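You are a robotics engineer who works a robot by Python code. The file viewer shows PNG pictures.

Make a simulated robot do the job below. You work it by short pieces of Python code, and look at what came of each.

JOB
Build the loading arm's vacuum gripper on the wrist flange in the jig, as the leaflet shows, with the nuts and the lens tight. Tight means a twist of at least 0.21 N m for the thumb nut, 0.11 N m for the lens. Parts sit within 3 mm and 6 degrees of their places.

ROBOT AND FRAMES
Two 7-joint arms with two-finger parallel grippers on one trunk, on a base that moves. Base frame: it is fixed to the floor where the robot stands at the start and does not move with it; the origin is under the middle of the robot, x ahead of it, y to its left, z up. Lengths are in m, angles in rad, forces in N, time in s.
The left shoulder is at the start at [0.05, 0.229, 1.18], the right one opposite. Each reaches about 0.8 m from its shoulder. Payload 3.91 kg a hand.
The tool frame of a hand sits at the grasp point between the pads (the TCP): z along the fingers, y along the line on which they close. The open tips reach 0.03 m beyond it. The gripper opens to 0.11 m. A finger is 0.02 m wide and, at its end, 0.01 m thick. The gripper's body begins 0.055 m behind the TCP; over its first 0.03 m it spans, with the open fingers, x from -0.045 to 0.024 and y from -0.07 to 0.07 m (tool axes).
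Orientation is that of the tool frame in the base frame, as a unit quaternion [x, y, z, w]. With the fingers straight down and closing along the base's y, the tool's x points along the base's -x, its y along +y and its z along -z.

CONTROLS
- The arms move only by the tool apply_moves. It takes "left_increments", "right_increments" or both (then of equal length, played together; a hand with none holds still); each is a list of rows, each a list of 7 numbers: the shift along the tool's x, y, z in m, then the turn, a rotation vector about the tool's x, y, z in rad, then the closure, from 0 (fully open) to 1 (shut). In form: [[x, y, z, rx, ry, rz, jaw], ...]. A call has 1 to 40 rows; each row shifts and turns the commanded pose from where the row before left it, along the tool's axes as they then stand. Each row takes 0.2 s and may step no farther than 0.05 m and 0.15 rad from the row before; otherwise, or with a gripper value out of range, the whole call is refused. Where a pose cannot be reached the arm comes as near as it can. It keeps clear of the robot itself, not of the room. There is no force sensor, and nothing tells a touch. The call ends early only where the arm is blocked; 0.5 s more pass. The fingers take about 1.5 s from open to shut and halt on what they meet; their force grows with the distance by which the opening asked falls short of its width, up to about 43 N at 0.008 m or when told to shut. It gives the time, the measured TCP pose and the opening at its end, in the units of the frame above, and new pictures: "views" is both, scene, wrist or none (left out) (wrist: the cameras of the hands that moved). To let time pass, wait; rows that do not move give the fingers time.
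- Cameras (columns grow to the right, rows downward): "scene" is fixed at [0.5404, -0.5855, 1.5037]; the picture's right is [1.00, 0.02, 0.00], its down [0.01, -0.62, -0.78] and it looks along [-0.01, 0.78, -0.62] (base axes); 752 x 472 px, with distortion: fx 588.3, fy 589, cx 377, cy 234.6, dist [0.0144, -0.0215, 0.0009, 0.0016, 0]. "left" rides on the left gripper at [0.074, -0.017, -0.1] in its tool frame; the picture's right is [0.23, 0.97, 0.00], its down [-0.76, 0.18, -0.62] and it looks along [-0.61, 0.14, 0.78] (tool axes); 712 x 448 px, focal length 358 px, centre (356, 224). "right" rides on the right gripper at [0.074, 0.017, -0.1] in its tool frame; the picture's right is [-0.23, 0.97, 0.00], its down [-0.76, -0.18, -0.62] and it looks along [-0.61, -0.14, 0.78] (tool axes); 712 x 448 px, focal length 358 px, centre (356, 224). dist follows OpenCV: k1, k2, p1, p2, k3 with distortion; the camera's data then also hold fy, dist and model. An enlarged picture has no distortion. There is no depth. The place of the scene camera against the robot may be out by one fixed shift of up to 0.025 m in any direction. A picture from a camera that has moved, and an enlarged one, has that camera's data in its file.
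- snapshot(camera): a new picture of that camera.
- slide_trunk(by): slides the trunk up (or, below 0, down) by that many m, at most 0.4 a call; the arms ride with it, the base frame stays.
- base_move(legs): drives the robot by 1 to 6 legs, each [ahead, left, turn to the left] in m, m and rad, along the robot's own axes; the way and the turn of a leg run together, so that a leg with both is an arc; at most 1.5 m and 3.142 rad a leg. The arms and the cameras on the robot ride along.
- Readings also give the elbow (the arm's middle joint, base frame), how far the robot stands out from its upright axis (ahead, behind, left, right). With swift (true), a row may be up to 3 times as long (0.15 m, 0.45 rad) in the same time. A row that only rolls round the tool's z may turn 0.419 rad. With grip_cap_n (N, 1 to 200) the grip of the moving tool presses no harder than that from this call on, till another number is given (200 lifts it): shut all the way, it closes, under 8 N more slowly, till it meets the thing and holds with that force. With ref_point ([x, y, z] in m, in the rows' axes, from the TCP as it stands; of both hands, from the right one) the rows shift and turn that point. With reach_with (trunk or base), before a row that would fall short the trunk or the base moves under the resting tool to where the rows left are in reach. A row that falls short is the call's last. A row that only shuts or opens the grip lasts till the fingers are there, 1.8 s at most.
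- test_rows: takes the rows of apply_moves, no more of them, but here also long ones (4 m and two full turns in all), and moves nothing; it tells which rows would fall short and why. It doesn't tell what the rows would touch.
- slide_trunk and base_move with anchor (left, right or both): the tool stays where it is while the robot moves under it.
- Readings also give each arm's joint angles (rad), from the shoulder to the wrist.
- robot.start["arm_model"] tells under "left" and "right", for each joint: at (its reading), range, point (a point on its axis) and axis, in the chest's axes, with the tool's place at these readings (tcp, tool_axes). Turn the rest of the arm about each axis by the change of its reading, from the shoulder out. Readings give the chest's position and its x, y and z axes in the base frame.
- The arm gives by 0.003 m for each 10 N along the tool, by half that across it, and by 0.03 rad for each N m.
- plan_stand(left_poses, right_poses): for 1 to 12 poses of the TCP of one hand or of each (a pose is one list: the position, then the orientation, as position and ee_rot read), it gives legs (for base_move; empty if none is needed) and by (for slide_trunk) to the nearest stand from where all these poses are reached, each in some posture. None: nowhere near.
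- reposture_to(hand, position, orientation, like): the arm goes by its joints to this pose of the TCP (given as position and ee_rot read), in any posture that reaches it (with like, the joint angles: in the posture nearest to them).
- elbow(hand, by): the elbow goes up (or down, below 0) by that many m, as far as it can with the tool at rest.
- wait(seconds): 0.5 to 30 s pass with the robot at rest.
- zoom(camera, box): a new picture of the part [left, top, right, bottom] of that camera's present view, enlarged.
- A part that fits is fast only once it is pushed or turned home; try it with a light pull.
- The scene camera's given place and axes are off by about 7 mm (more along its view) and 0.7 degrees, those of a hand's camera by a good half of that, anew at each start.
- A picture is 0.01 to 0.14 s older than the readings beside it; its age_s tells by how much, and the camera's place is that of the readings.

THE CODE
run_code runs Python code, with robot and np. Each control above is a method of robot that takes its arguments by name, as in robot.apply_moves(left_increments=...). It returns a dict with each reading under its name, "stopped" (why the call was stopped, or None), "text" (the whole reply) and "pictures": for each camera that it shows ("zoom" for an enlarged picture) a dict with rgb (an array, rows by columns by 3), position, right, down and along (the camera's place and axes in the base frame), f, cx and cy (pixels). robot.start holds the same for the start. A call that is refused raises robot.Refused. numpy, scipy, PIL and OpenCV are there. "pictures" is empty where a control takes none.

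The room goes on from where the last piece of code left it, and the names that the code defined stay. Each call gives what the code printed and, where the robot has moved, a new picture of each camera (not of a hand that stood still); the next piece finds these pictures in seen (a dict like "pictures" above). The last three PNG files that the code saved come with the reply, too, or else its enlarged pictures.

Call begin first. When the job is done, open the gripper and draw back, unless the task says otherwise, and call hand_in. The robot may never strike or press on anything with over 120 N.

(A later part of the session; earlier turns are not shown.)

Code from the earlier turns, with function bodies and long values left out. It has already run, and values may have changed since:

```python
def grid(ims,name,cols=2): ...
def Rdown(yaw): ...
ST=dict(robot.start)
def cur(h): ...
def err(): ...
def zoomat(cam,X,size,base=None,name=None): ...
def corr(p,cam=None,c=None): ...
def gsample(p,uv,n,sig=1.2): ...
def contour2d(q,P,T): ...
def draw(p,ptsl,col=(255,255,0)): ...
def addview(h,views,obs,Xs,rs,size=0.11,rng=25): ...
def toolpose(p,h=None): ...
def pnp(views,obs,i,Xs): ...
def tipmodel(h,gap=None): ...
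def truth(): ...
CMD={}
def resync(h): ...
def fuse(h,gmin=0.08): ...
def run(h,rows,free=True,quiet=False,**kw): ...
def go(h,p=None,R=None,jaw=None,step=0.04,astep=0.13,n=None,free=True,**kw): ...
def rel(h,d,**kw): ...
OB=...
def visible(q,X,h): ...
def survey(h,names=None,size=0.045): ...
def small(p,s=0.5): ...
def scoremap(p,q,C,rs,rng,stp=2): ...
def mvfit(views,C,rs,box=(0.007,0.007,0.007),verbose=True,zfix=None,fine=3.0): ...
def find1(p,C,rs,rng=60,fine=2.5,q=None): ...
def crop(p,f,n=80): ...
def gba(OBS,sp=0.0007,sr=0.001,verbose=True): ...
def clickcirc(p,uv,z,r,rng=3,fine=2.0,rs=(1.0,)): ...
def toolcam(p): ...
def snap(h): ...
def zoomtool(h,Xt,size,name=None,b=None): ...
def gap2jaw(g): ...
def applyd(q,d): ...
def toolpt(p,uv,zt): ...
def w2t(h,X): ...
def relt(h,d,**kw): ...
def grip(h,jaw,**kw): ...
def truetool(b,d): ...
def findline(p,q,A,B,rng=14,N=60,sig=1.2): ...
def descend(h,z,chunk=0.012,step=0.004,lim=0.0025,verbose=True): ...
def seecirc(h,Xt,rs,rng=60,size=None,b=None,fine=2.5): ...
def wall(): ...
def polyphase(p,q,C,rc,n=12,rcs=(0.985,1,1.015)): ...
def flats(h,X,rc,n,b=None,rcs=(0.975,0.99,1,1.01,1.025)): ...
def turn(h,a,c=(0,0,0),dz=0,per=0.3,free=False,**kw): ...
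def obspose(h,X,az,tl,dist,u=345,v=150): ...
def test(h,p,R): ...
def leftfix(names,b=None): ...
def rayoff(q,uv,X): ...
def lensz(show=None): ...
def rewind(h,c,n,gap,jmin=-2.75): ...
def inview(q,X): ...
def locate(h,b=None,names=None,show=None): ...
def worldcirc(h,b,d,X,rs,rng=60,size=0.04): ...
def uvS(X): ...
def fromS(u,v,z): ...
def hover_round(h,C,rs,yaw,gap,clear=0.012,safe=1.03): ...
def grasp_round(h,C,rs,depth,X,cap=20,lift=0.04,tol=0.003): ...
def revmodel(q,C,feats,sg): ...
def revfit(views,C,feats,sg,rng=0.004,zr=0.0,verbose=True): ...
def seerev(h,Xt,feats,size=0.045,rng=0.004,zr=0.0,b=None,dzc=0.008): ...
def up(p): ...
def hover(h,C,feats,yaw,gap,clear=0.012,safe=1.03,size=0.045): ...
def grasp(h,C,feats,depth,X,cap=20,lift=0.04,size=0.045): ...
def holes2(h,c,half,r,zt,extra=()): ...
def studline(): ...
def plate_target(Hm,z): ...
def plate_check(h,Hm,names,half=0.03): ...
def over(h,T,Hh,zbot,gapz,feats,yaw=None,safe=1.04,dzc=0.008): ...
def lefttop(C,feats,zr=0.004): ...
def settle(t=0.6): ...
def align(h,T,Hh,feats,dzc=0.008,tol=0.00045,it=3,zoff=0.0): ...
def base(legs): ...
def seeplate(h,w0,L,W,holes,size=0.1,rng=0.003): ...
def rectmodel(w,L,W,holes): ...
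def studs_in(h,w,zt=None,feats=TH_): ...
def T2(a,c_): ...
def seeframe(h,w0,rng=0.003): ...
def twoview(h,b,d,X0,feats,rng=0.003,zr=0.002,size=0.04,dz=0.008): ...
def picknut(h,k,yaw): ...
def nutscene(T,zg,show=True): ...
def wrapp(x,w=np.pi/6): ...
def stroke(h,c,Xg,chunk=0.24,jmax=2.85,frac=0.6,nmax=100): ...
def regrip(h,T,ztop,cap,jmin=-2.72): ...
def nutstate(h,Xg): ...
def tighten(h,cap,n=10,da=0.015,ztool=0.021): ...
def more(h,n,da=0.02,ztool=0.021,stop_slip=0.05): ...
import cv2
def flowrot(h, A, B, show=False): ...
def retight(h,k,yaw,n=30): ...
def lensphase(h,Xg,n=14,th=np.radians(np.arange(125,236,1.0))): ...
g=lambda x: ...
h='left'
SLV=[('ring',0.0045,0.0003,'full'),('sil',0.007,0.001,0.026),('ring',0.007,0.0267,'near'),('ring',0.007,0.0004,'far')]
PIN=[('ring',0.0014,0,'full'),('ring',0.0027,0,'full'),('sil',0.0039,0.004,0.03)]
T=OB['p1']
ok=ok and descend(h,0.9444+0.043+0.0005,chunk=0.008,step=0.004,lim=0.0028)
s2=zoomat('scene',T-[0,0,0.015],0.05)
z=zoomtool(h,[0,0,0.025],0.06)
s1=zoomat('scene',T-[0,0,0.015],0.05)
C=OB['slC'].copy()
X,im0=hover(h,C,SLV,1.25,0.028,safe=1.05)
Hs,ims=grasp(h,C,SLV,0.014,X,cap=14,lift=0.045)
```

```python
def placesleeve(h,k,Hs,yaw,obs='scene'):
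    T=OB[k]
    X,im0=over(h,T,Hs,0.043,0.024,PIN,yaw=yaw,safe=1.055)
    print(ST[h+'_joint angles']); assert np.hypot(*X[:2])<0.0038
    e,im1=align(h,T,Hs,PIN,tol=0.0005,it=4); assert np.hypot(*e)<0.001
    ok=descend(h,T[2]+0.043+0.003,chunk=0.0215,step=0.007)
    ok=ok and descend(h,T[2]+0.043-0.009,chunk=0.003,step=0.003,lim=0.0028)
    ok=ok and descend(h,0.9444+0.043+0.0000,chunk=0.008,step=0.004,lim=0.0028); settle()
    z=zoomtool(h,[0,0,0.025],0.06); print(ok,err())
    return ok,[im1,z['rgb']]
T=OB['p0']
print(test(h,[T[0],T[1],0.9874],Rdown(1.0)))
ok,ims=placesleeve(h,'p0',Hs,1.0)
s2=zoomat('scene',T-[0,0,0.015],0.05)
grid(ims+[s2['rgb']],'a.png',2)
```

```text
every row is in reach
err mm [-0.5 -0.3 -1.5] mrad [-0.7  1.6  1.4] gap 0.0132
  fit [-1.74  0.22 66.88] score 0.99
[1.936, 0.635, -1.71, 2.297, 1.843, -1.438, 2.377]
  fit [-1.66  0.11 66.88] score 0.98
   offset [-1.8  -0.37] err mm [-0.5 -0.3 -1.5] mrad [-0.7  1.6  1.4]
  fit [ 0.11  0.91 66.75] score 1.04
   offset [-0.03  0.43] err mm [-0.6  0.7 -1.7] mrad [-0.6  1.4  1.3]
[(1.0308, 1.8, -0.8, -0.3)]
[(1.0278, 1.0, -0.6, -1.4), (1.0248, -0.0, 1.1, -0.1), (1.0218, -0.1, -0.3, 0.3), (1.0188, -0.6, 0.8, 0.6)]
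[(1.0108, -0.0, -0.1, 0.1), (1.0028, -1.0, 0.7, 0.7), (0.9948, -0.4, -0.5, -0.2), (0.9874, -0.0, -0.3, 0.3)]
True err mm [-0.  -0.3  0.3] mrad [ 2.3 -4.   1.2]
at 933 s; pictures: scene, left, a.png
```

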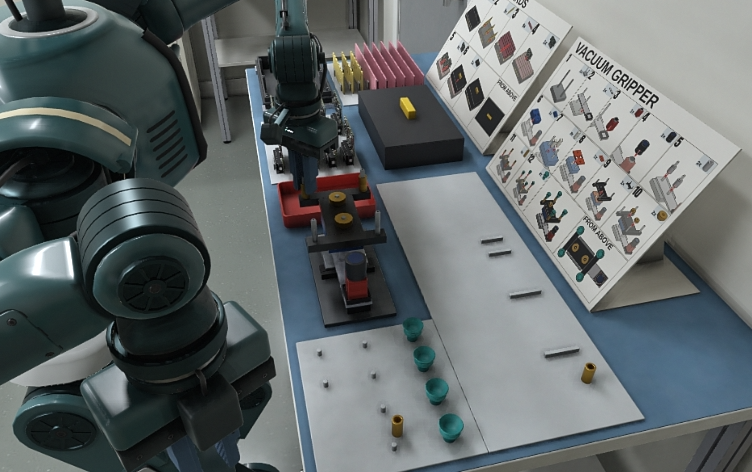

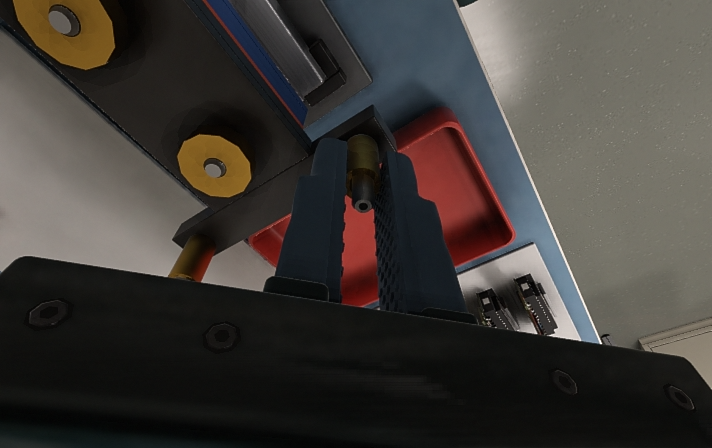

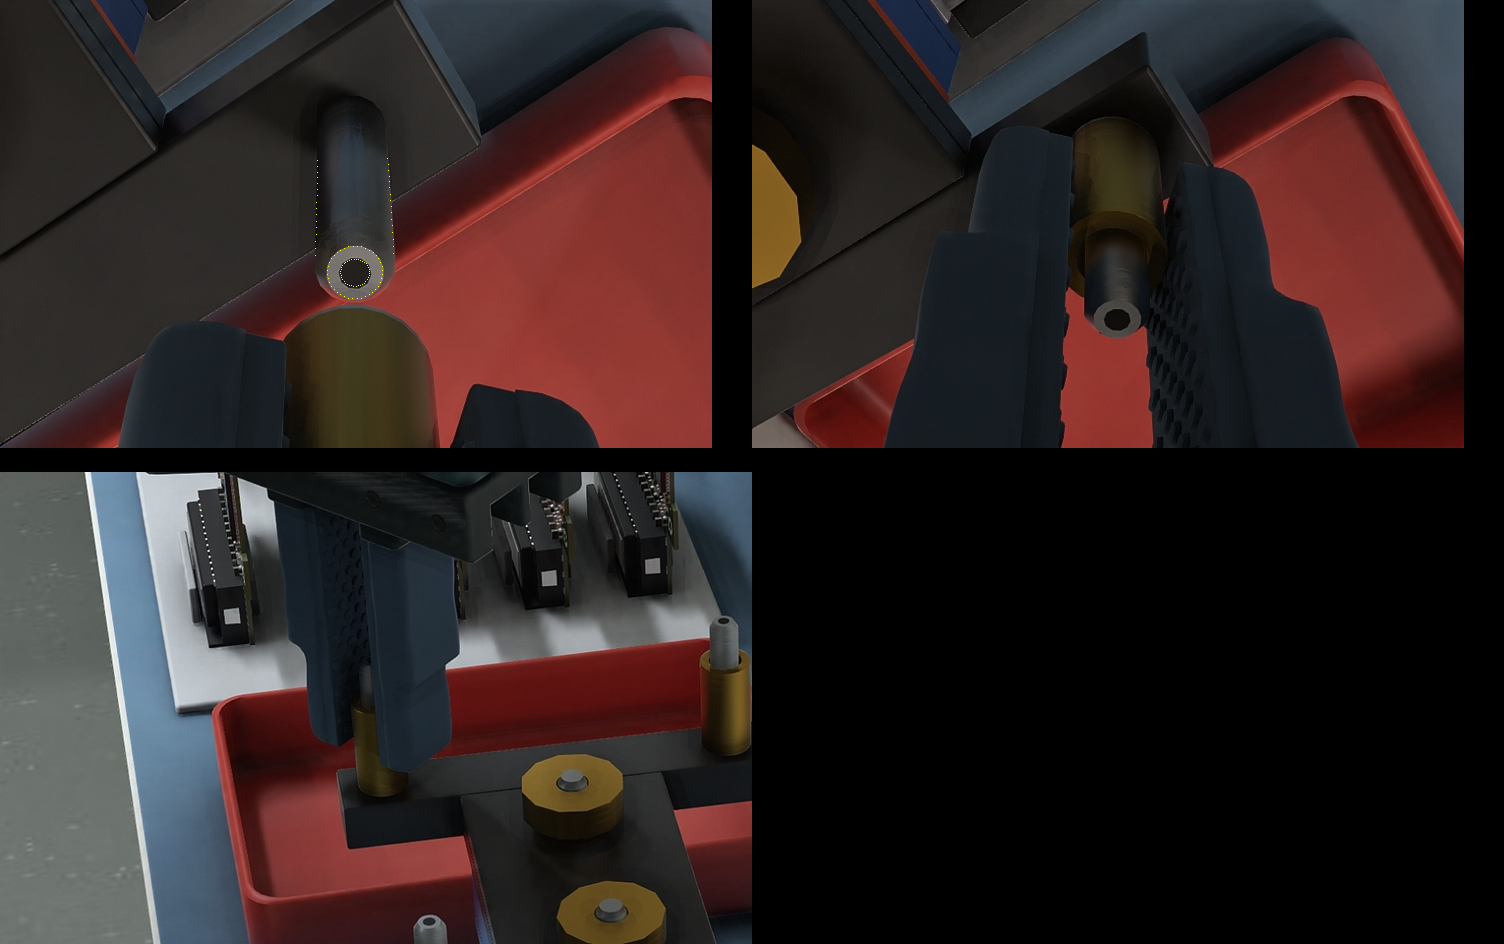

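```python
grip(h,gap2jaw(0.026)); settle(0.5)
go(h,CMD[h][0]+[0,0,0.075],step=0.02)
P,R=obspose('left',fromS(0,0.03,0.98),1.55,0.55,0.42); print(P)
print(test('left',P,R))
go('left',[0.45,0.33,1.12],Rdown(0.2),jaw=gap2jaw(0.06))
print(ST['left_joint angles'])
print(test('left',P,R))
for k in ['slD','slA']:
    C=OB[k]; print(k,C,[test('right',[C[0],C[1],0.898],Rdown(y)) for y in (-0.3,0.3)])
print(CMD['right'],ST['right_joint angles'])
```

```text
[0.46782489 0.4218707  1.15453346]
every row is in reach
[1.951, 0.906, -1.562, 2.11, 1.932, -1.716, 1.185]
every row is in reach
slD [ 0.56851295 -0.15164557  0.88114663] ['every row is in reach', 'every row is in reach']
slA [ 0.8214002  -0.06500233  0.88139789] ['every row is in reach', 'every row is in reach']
(array([ 0.4192, -0.3292,  1.1   ]), array([[-0.69456667,  0.71941746,  0.00395751],
       [ 0.71939349,  0.69457666, -0.00602316],
       [-0.00708196, -0.00133648, -0.99997403]])) [1.543, 2.192, -1.101, 2.379, -1.23, 1.861, -1.854]
at 937 s; pictures: scene, left
```

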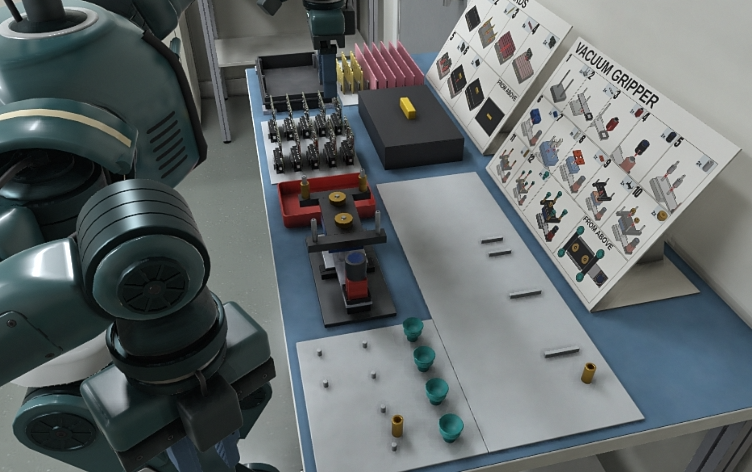

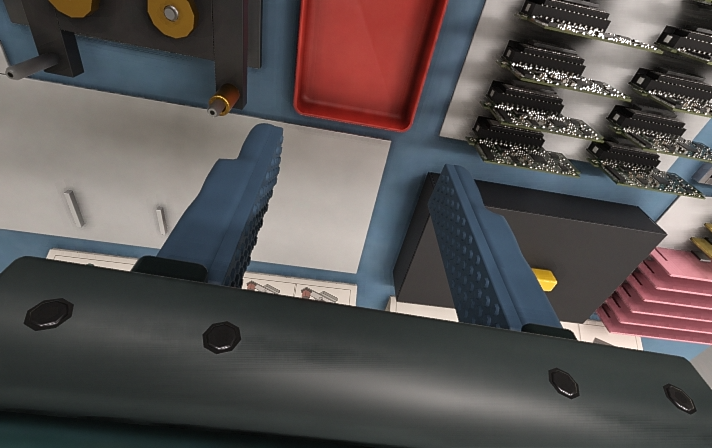

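```python
go('left',P,R,jaw=0.0)
h='right'; resync(h)
C=OB['slD'].copy(); C[2]=0.882
X,im0=hover(h,C,SLV,0.0,0.028,safe=1.05)
Hs,ims=grasp(h,C,SLV,0.014,X,cap=14,lift=0.045)
print(Hs)
grid([im0]+ims,'a.png',2)
```

```text
err mm [ 0.1 -0.5  0.9] mrad [1. 1. 0.] [1.091, 1.29, -1.281, 2.162, -1.773, 1.499, -2.037]
  fit [2.04e+00 2.00e-02 4.23e+01] score 0.96
  fit [-0.42  0.48 16.  ] score 0.98
gap 0.0126 err mm [-0.  -0.9 -0.8] mrad [ 0.5 -1.   2. ]
  fit [-0.42  0.29 16.  ] score 0.71
gap 0.0126
[-0.00042  0.00029  0.016  ]
at 949 s; pictures: scene, right, left, a.png
```

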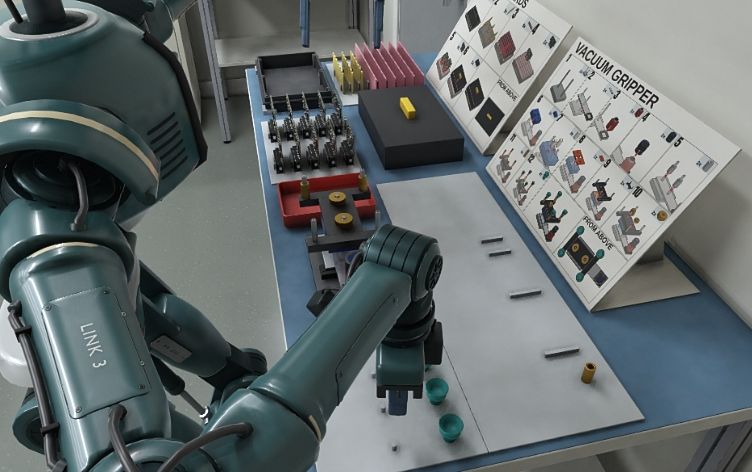

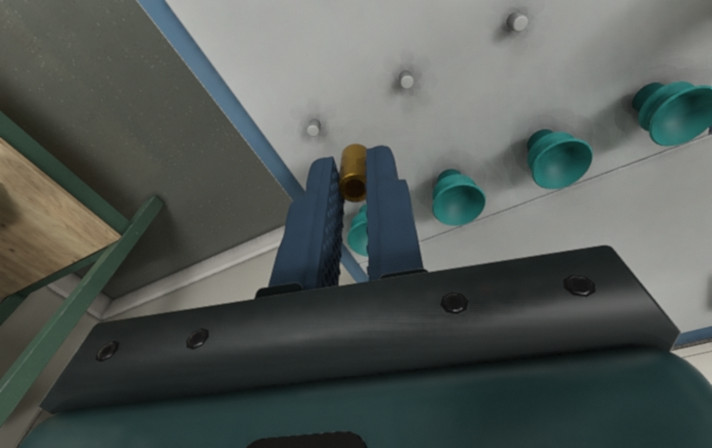

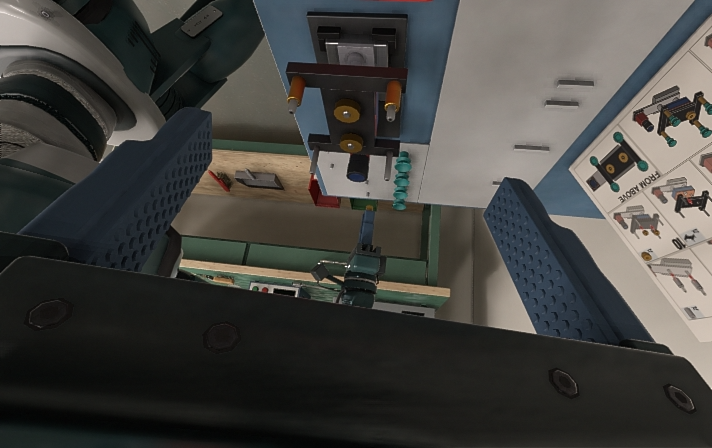

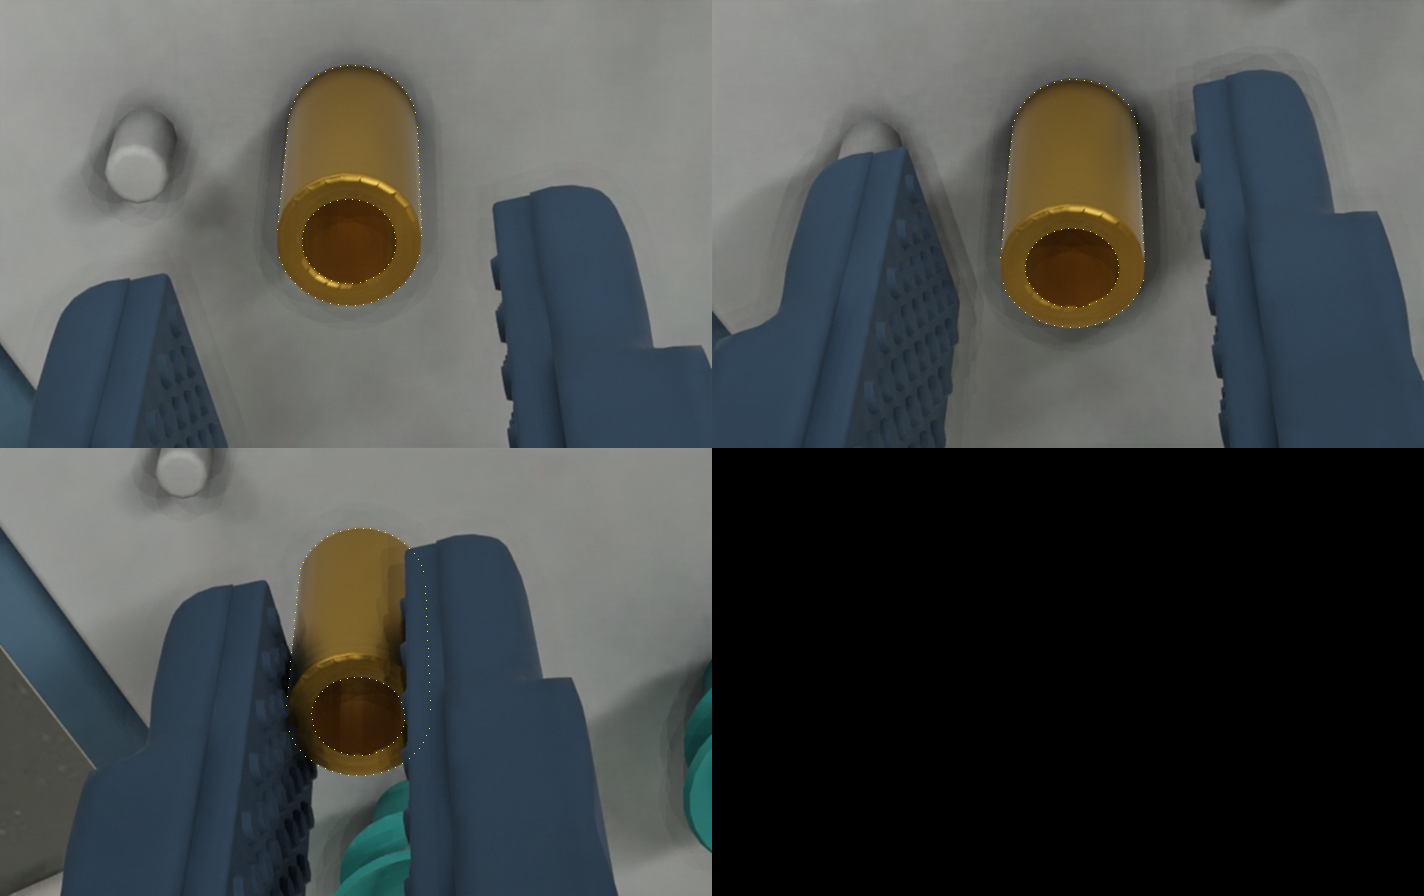

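```python
go(h,[CMD[h][0][0],CMD[h][0][1],1.055],step=0.03)
T=OB['p3']
print(test(h,[T[0],T[1],0.9874],Rdown(0.3)))
ok,ims=placesleeve(h,'p3',Hs,0.3)
s2=zoomat('left',T-[0,0,0.015],0.06)
grid(ims+[s2['rgb']],'a.png',2)
```

```text
every row is in reach
err mm [2.5 0.6 1.2] mrad [-1.6  3.2 -0.8] gap 0.0126
  fit [ 2.51 -0.39 67.15] score 1.04
[1.597, 0.337, -1.377, 2.122, -1.436, 1.73, -1.393]
  fit [ 2.14 -0.16 67.15] score 1.03
   offset [ 2.56 -0.45] err mm [2.5 0.6 1.2] mrad [-1.6  3.2 -0.8]
  fit [-0.66  0.31 67.21] score 1.02
   offset [-0.24  0.02] err mm [ 1.2 -0.8  0.5] mrad [-1.4  2.8 -0.7]
[(1.0308, 0.8, 0.1, 0.8)]
[(1.0278, 1.7, 0.5, 1.6), (1.0248, 1.0, 1.3, 0.3), (1.0218, -0.2, 0.3, 0.3), (1.0188, 0.3, 0.9, 1.7)]
[(1.0108, 0.7, -0.5, 0.2), (1.0028, 0.0, 1.2, -0.2), (0.9948, -0.7, 0.1, 0.8), (0.9874, 0.8, -1.0, -0.1)]
True err mm [ 0.8 -1.  -0.1] mrad [-3.3  2.2 -0.6]
at 962 s; pictures: scene, right, a.png
```

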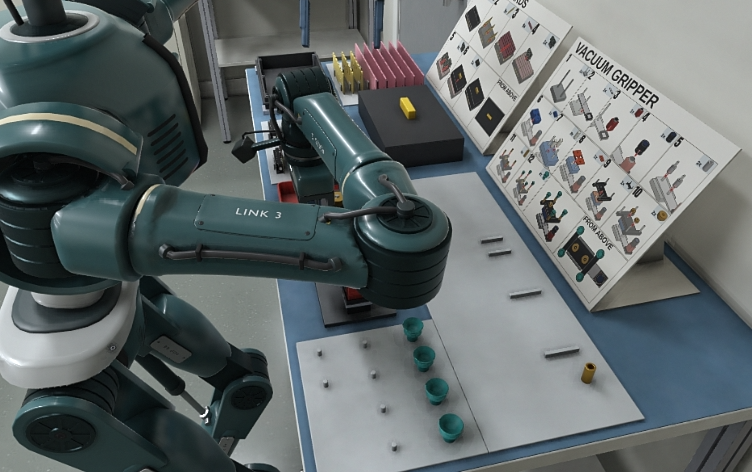

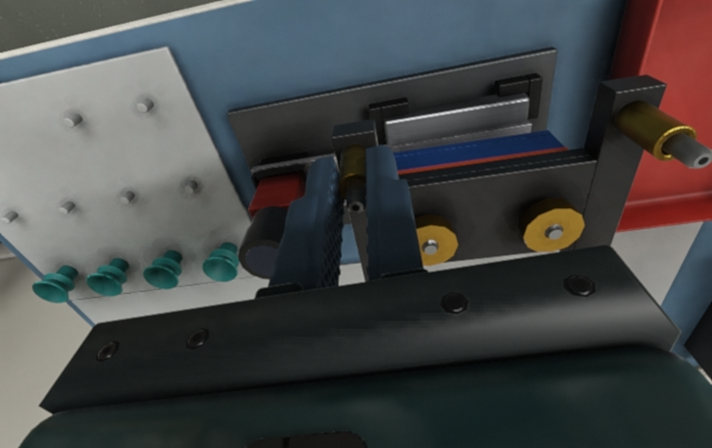

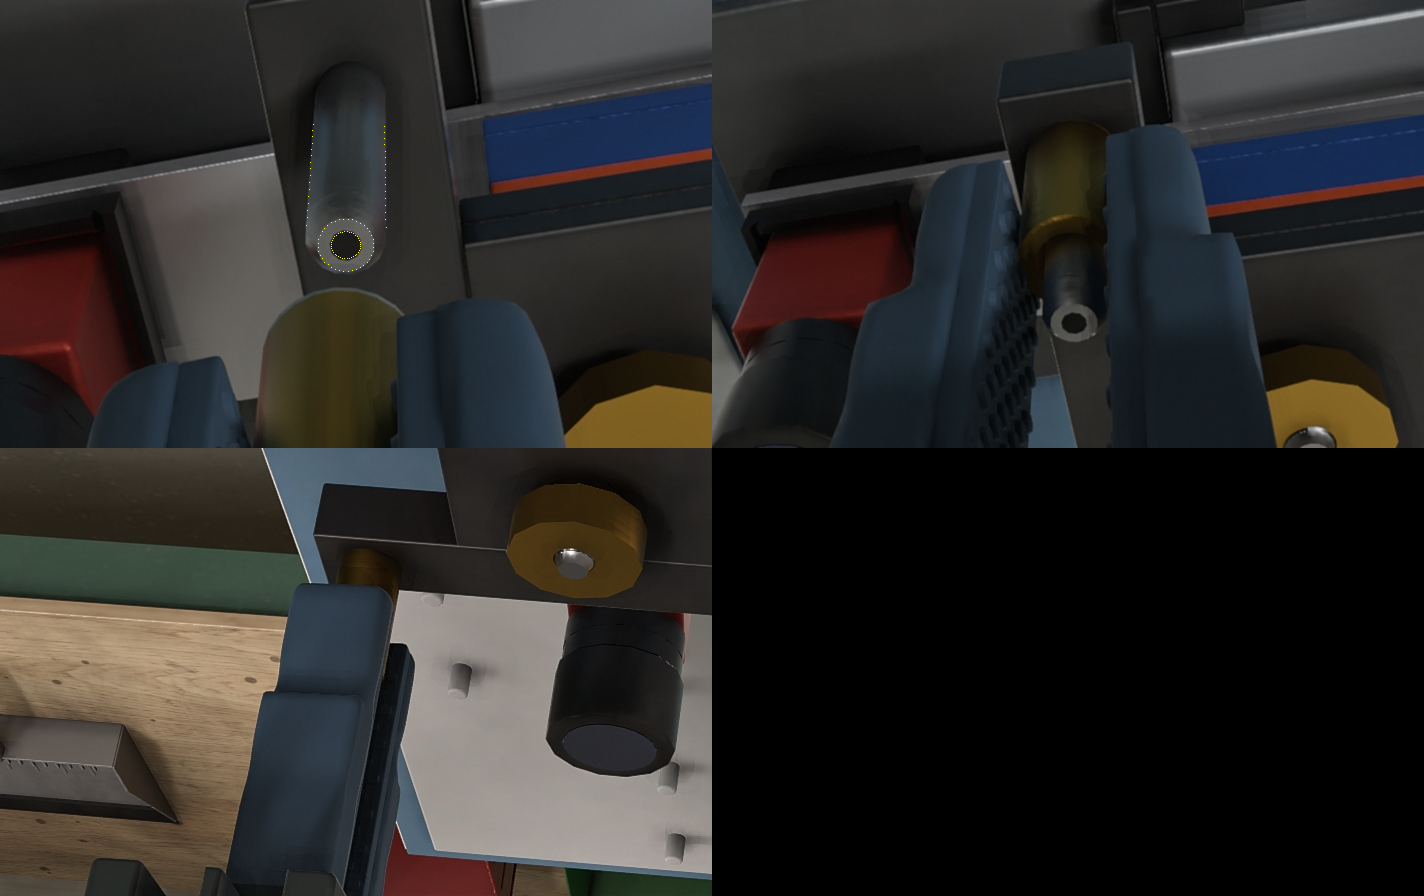

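```python
grip(h,gap2jaw(0.026)); settle(0.5)
go(h,CMD[h][0]+[0,0,0.065],step=0.02)
go(h,[0.66,-0.03,1.05],Rdown(0.1)); go(h,[0.72,-0.05,0.97])
C=OB['slA'].copy(); C[2]=0.882
print(test(h,[C[0],C[1],0.96],Rdown(0.1)))
X,im0=hover(h,C,SLV,0.1,0.028,safe=0.96)
grid([im0],'a.png',2)
```

```text
every row is in reach
err mm [-0.4 -0.5 -1.9] mrad [ 3.2  5.7 -2. ] [1.396, 0.485, -1.435, 0.794, -1.714, 1.503, -2.691]
  fit [-1.76  0.89 41.85] score 0.94
at 969 s; pictures: scene, right, a.png
```

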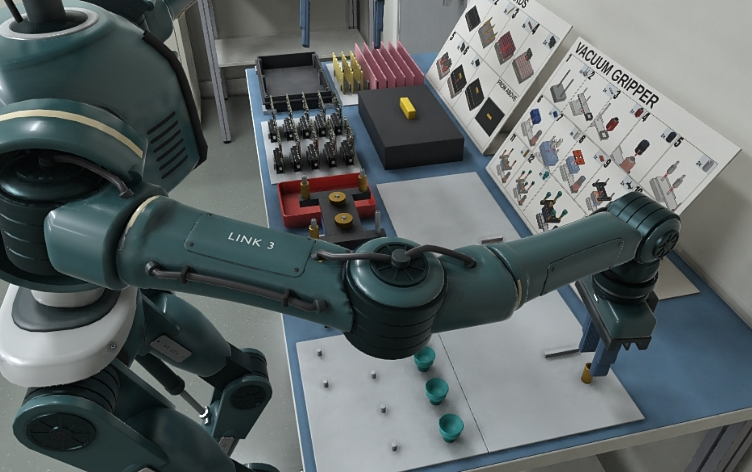

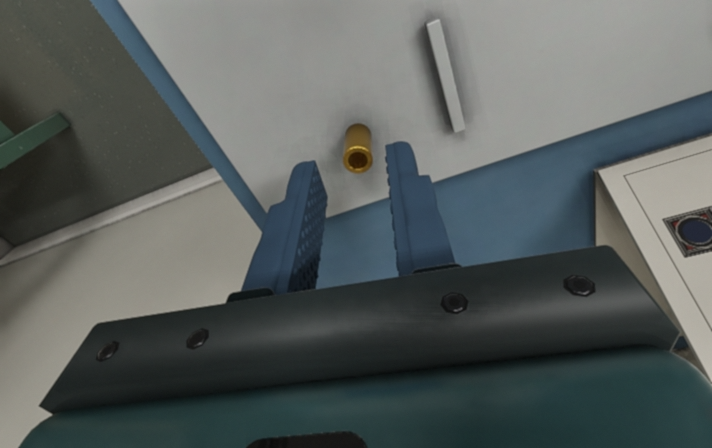

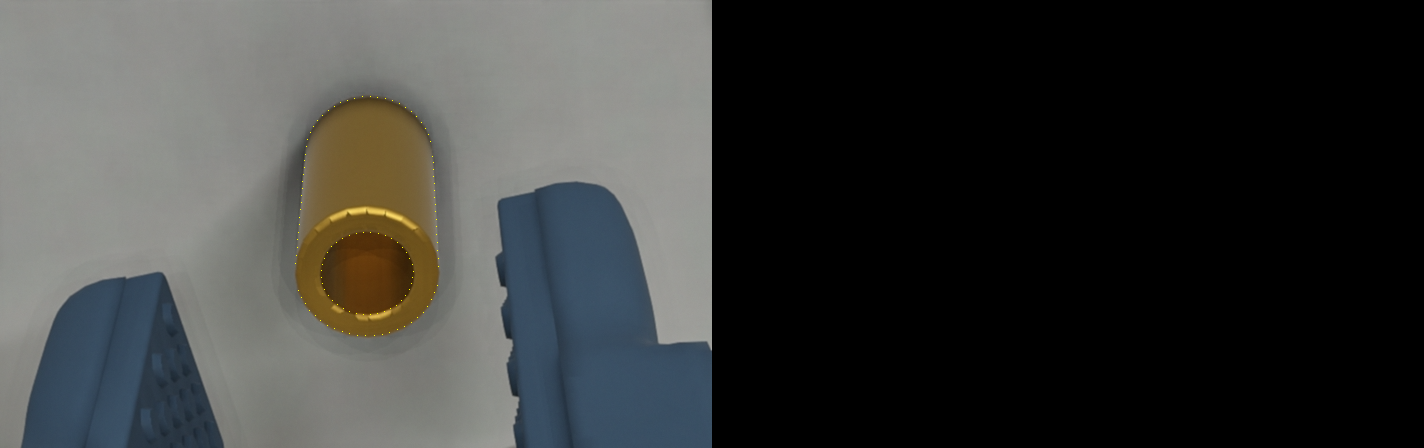

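```python
Hs,ims0=grasp(h,C,SLV,0.014,X,cap=14,lift=0.05)
print(Hs); assert np.hypot(*Hs[:2])<0.002 and ST['right_finger_gap']>0.011
go(h,[0.72,-0.05,0.98]); go(h,[0.66,-0.03,1.055])
T=OB['p2']
print(test(h,[T[0],T[1],0.9874],Rdown(0.3)))
ok,ims=placesleeve(h,'p2',Hs,0.3)
s2=zoomat('left',T-[0,0,0.015],0.06)
grid([ims0[1]]+ims+[s2['rgb']],'a.png',2)
```

```text
fit [ 1.57  0.07 16.  ] score 0.9
gap 0.0127 err mm [-0.1 -0.2 -0.8] mrad [ 2.8  2.8 -1.7]
  fit [ 0.22  0.14 16.  ] score 0.8
gap 0.0126
[0.00022 0.00014 0.016  ]
every row is in reach
err mm [-1.6  0.9 -1.1] mrad [-1.4 -2.1  1. ] gap 0.0126
  fit [ 1.   -1.4  66.91] score 0.98
[1.557, 0.333, -1.379, 1.819, -1.539, 1.758, -1.709]
  fit [ 0.66 -1.62 66.91] score 0.95
   offset [ 0.44 -1.76] err mm [-1.6  0.9 -1.1] mrad [-1.4 -2.1  1. ]
  fit [ 1.17  0.15 66.89] score 0.94
   offset [0.95 0.01] err mm [-0.   0.8 -0.2] mrad [-1.3 -1.9  0.9]
  fit [-0.07  0.86 66.84] score 0.97
   offset [-0.29  0.72] err mm [ 0.1  0.1 -0.7] mrad [-1.2 -1.8  0.8]
  fit [ 0.2  -0.18 66.76] score 0.97
   offset [-0.02 -0.32] err mm [-0.6  1.1 -1. ] mrad [-1.1 -1.6  0.7]
[(1.0308, 0.5, 0.4, -0.2)]
[(1.0278, -0.6, 0.3, -0.6), (1.0248, 0.3, -0.4, -1.7), (1.0218, -0.9, -0.1, -0.8), (1.0188, 0.8, -0.2, 0.2)]
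[(1.0108, 0.2, 0.8, -0.9), (1.0028, -0.3, -0.1, 0.5), (0.9948, -1.2, -0.1, -0.4), (0.9874, 0.1, -0.1, -0.9)]
True err mm [ 0.1 -0.1 -0.9] mrad [-1.  -1.5  0.7]
at 989 s; pictures: scene, right, a.png
```

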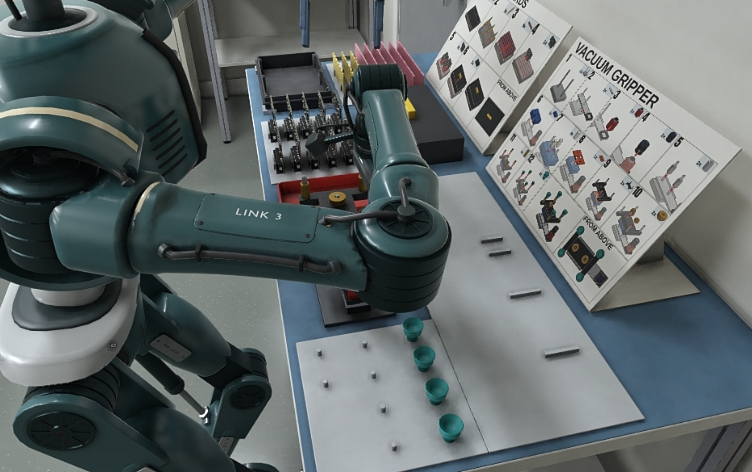

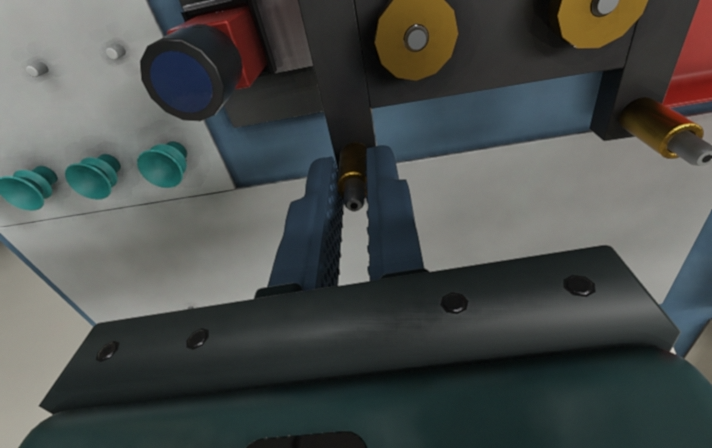

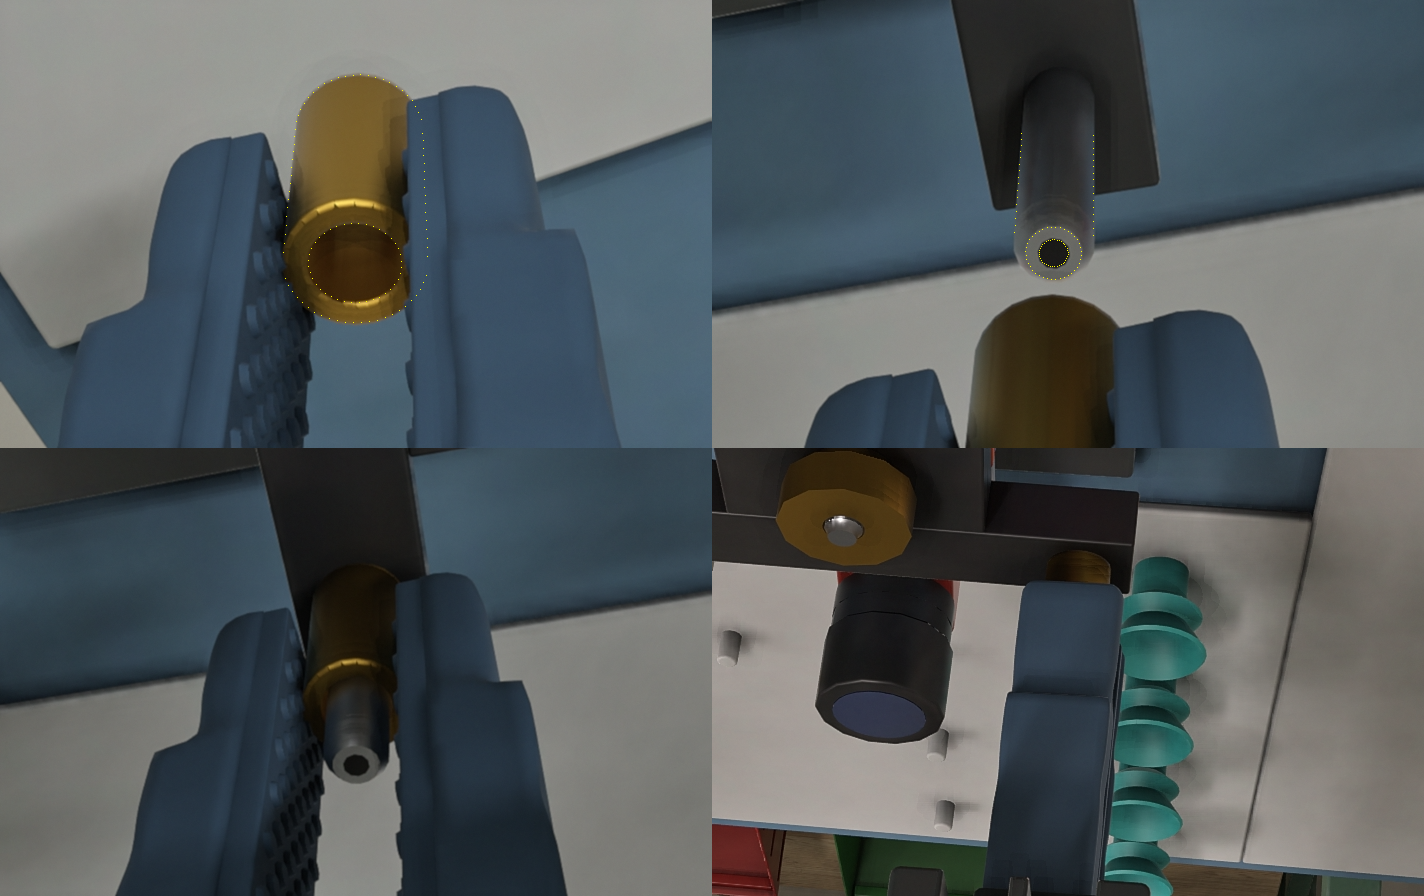

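```python
grip(h,gap2jaw(0.026)); settle(0.5)
go(h,CMD[h][0]+[0,0,0.065],step=0.02)
go(h,[0.52,-0.25,1.06],Rdown(-0.3))
print({k:OB[k].round(4) for k in ['c1','c2','c3','c4']})
sA=zoomat('scene',fromS(0,0.03,0.95),0.12)
sc=zoomat('scene',OB['c2']-[0,0,0.012],0.05)
grid([sA['rgb'],sc['rgb']],'a.png',2)
```

```text
{'c1': array([0.5905, 0.004 , 0.8815]), 'c2': array([ 0.6047, -0.049 ,  0.8821]), 'c3': array([ 0.6171, -0.1031,  0.8841]), 'c4': array([ 0.6308, -0.1562,  0.8842])}
at 994 s; pictures: scene, right, a.png
```

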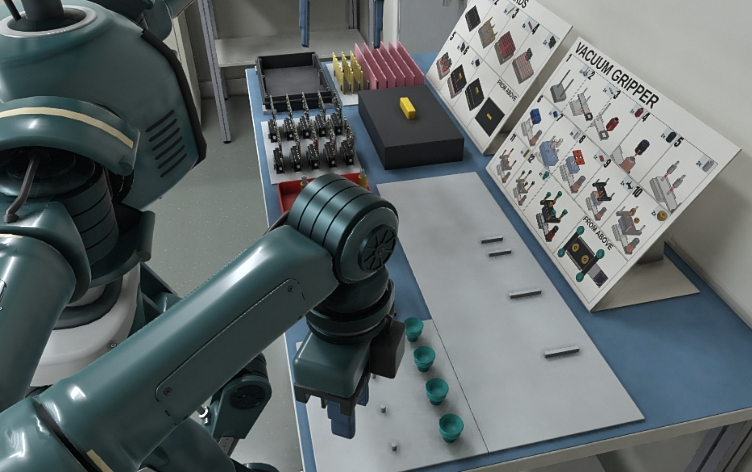

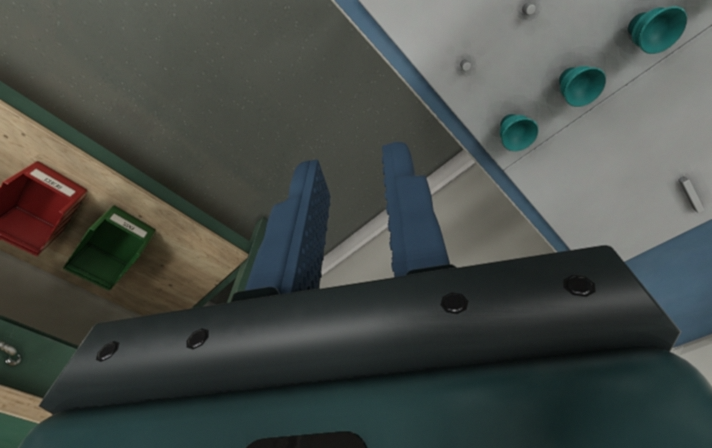

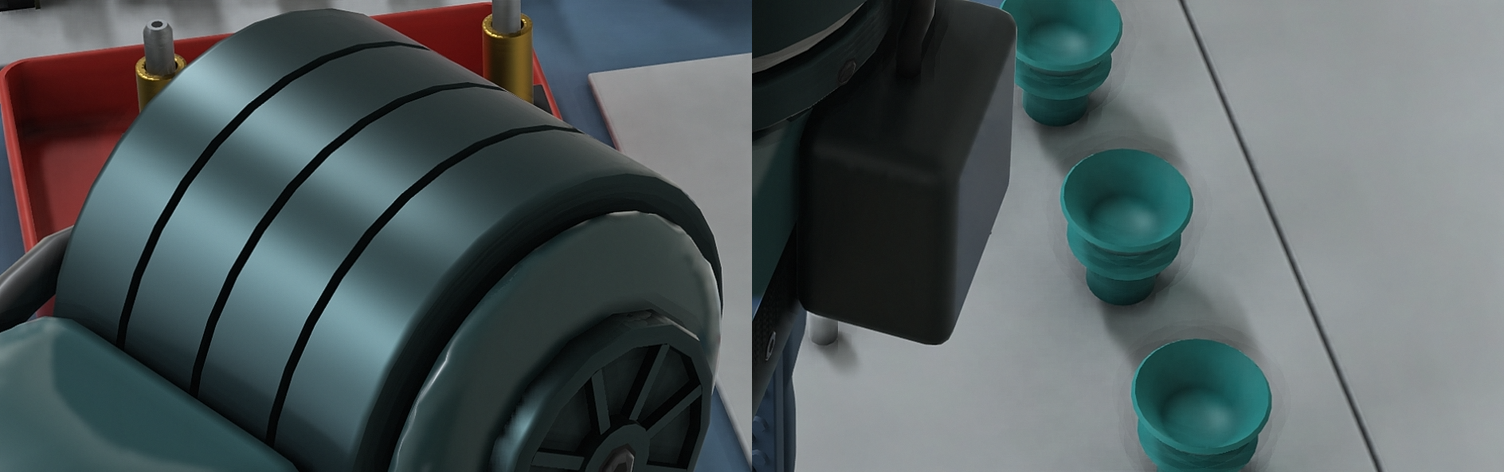

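```python
go(h,[0.50,-0.14,1.03],Rdown(0.25),jaw=0.0)
go(h,[0.50,-0.14,0.93]); settle()
bL=snap('left'); bR=snap('right')
zL=zoomat('left',OB['c1']-[0,0,0.012],0.05,base=bL)
zR=zoomat('right',OB['c4']-[0,0,0.012],0.05,base=bR)
zR2=zoomat('right',OB['c3']-[0,0,0.012],0.05,base=bR)
grid([zL['rgb'],zR['rgb'],zR2['rgb']],'a.png',2)
```

```text
at 997 s; pictures: scene, right, a.png
```

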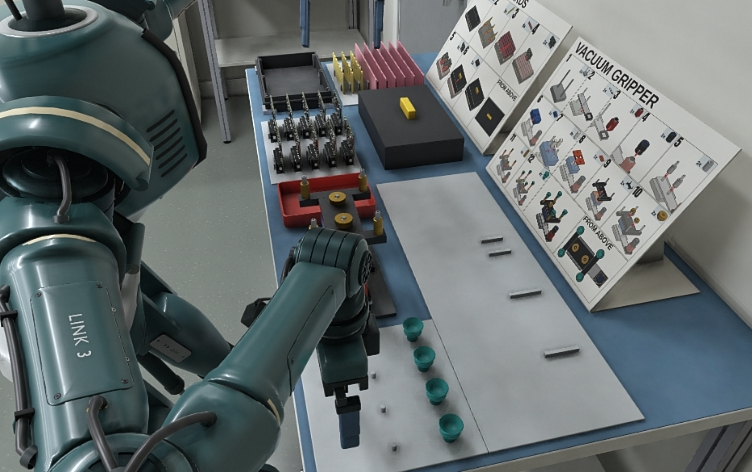

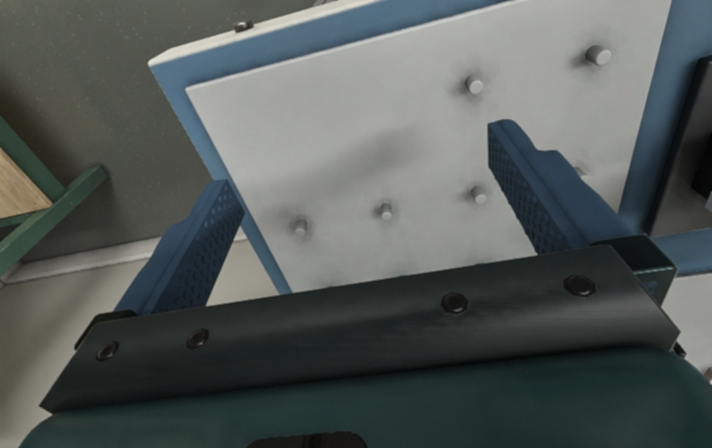

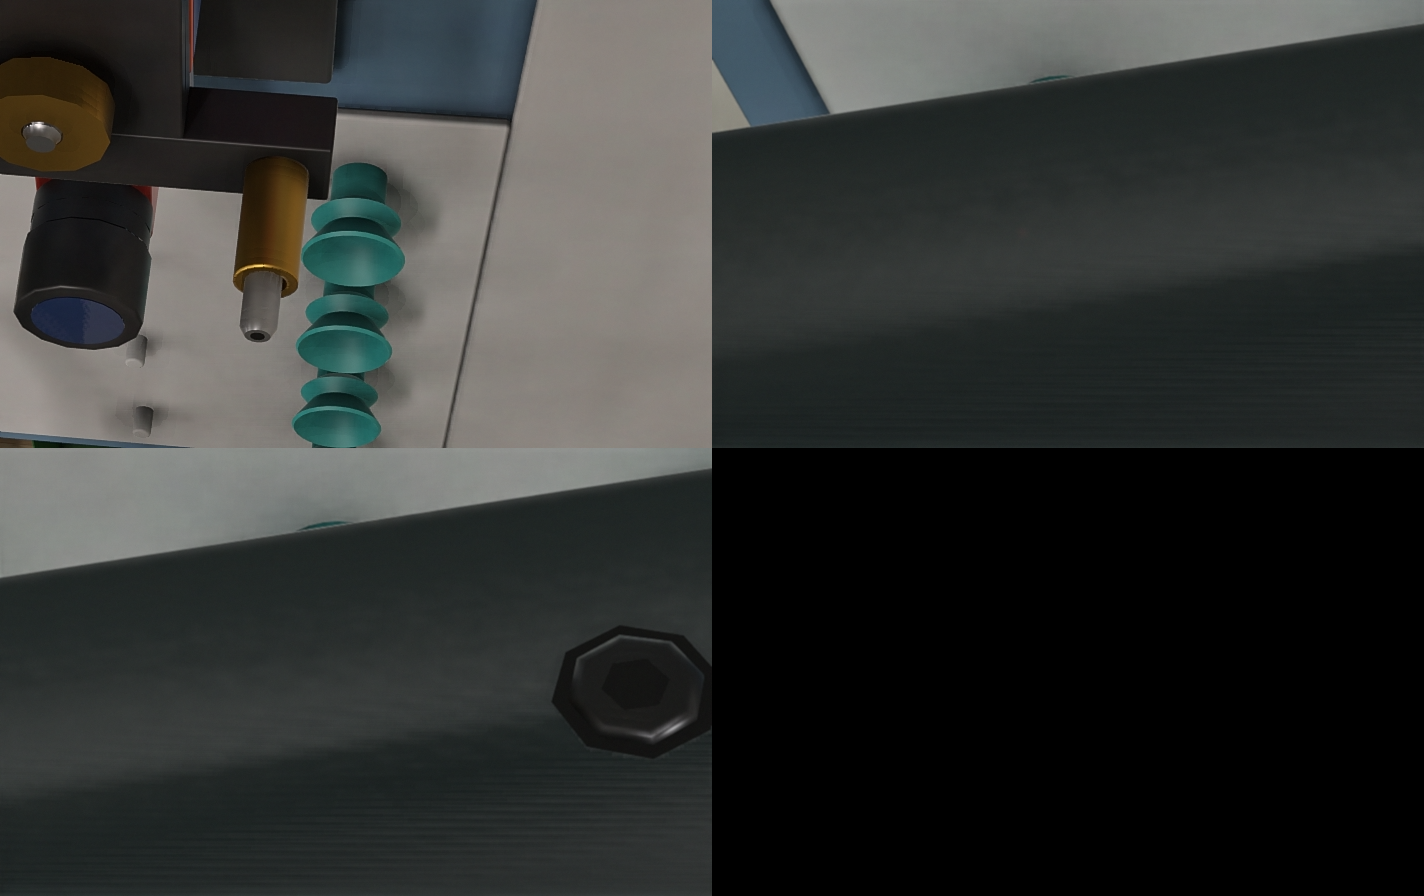

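```python
go(h,[0.56,-0.15,0.95]); settle()
bR=snap('right')
def fitrings(z,q,C0,show=None):
    # rim (r,z), fold (r,z), stem r; base on the mat
    from scipy.optimize import minimize
    def feats(x): return [('ring',x[3],0,'full'),('ring',x[4],x[5],'near'),('ring',x[6],x[2]-0.855,'near'),('sil',x[6],x[2]-0.855-0.005,x[2]-0.855)]
    def sc(x,sig):
        P,T=revmodel(q,x[:3],feats(x),-1); uv,n=contour2d(q,P,T); return np.sqrt(gsample(z,uv[None]-0.5,n[None],sig)).mean()
    best=[]; rng=np.random.default_rng(0)
    for t in range(30):
        x=np.array([C0[0],C0[1],0.886,0.015,0.013,0.012,0.008])+rng.normal(0,1,7)*[0.001,0.001,0.002,0.0002,0.0003,0.002,0.0002]
        for sig in (4,1.6):
            r=minimize(lambda y:-sc(x+y*1e-3,sig),np.zeros(7),method='Nelder-Mead',options=dict(initial_simplex=np.vstack([np.zeros(7),np.eye(7)*(0.8 if sig>2 else 0.3)]),maxfev=300)); x=x+r.x*1e-3
        best.append((-r.fun,x))
    best.sort(key=lambda b:-b[0]); x=best[0][1]
    for b in best[:3]: print(round(b[0],3),(b[1]*1e3).round(2))
    return x,draw(z,[contour2d(q,*revmodel(q,x[:3],feats(x),-1))[0]-0.5])
zR=zoomat('right',OB['c4']-[0,0,0.012],0.05,base=bR)
zS=zoomat('scene',OB['c1']-[0,0,0.012],0.05)
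grid([zL['rgb'],zR['rgb'],zS['rgb']],'a.png',2)
```

```text
at 998 s; pictures: scene, right, a.png
```

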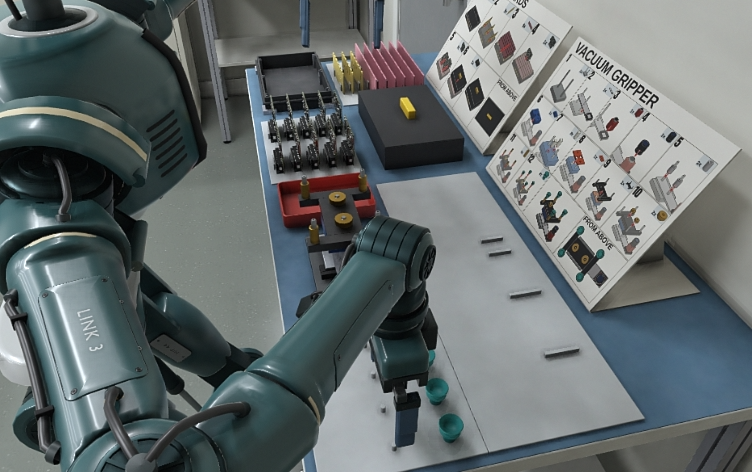

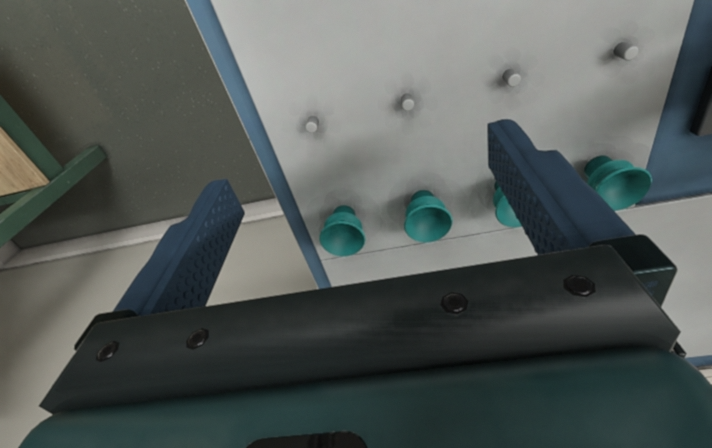

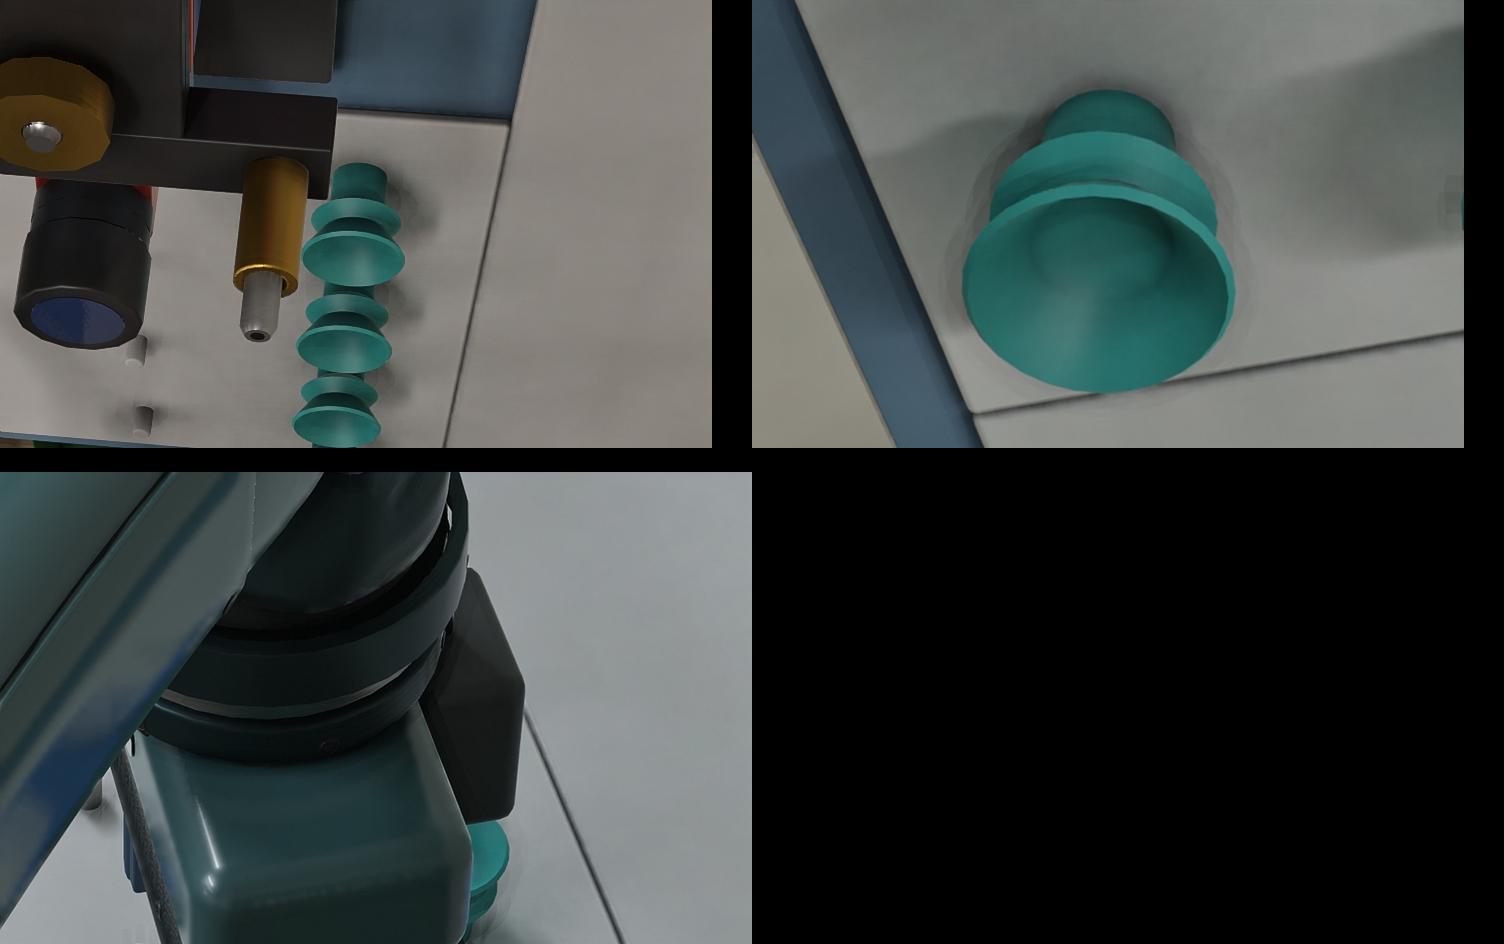

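```python
x1,i1=fitrings(zR,corr(zR),OB['c4'])
x2,i2=fitrings(zL,corr(zL),OB['c1'])
x3,i3=fitrings(sc,corr(sc),OB['c2'])
grid([i1,cv2.resize(i2[130:330,200:518],(712,448)),cv2.resize(i3[130:330,220:538],(712,448))],'a.png',2)
```

```text
0.737 [ 632.58 -156.8   881.85   14.88   12.82   12.07    7.95]
0.737 [ 632.58 -156.8   881.85   14.88   12.8    12.12    7.95]
0.737 [ 632.57 -156.79  881.88   14.87   12.83   12.09    7.95]
1.048 [ 5.8986e+02  5.2500e+00  8.8189e+02  1.5180e+01 -1.7000e-01  1.3840e+01
  8.3000e+00]
1.019 [5.8989e+02 5.2000e+00 8.8272e+02 1.4070e+01 8.5000e-01 1.4410e+01
 8.3300e+00]
1.012 [589.9    5.29 882.74  14.15   1.67  13.93   8.31]
0.819 [603.85 -49.44 882.32  14.87  12.9   11.88   7.84]
0.818 [603.84 -49.41 882.29  14.86  12.85  11.98   7.84]
0.818 [603.87 -49.37 882.26  14.86  12.93  11.83   7.86]
at 998 s; pictures: a.png
```

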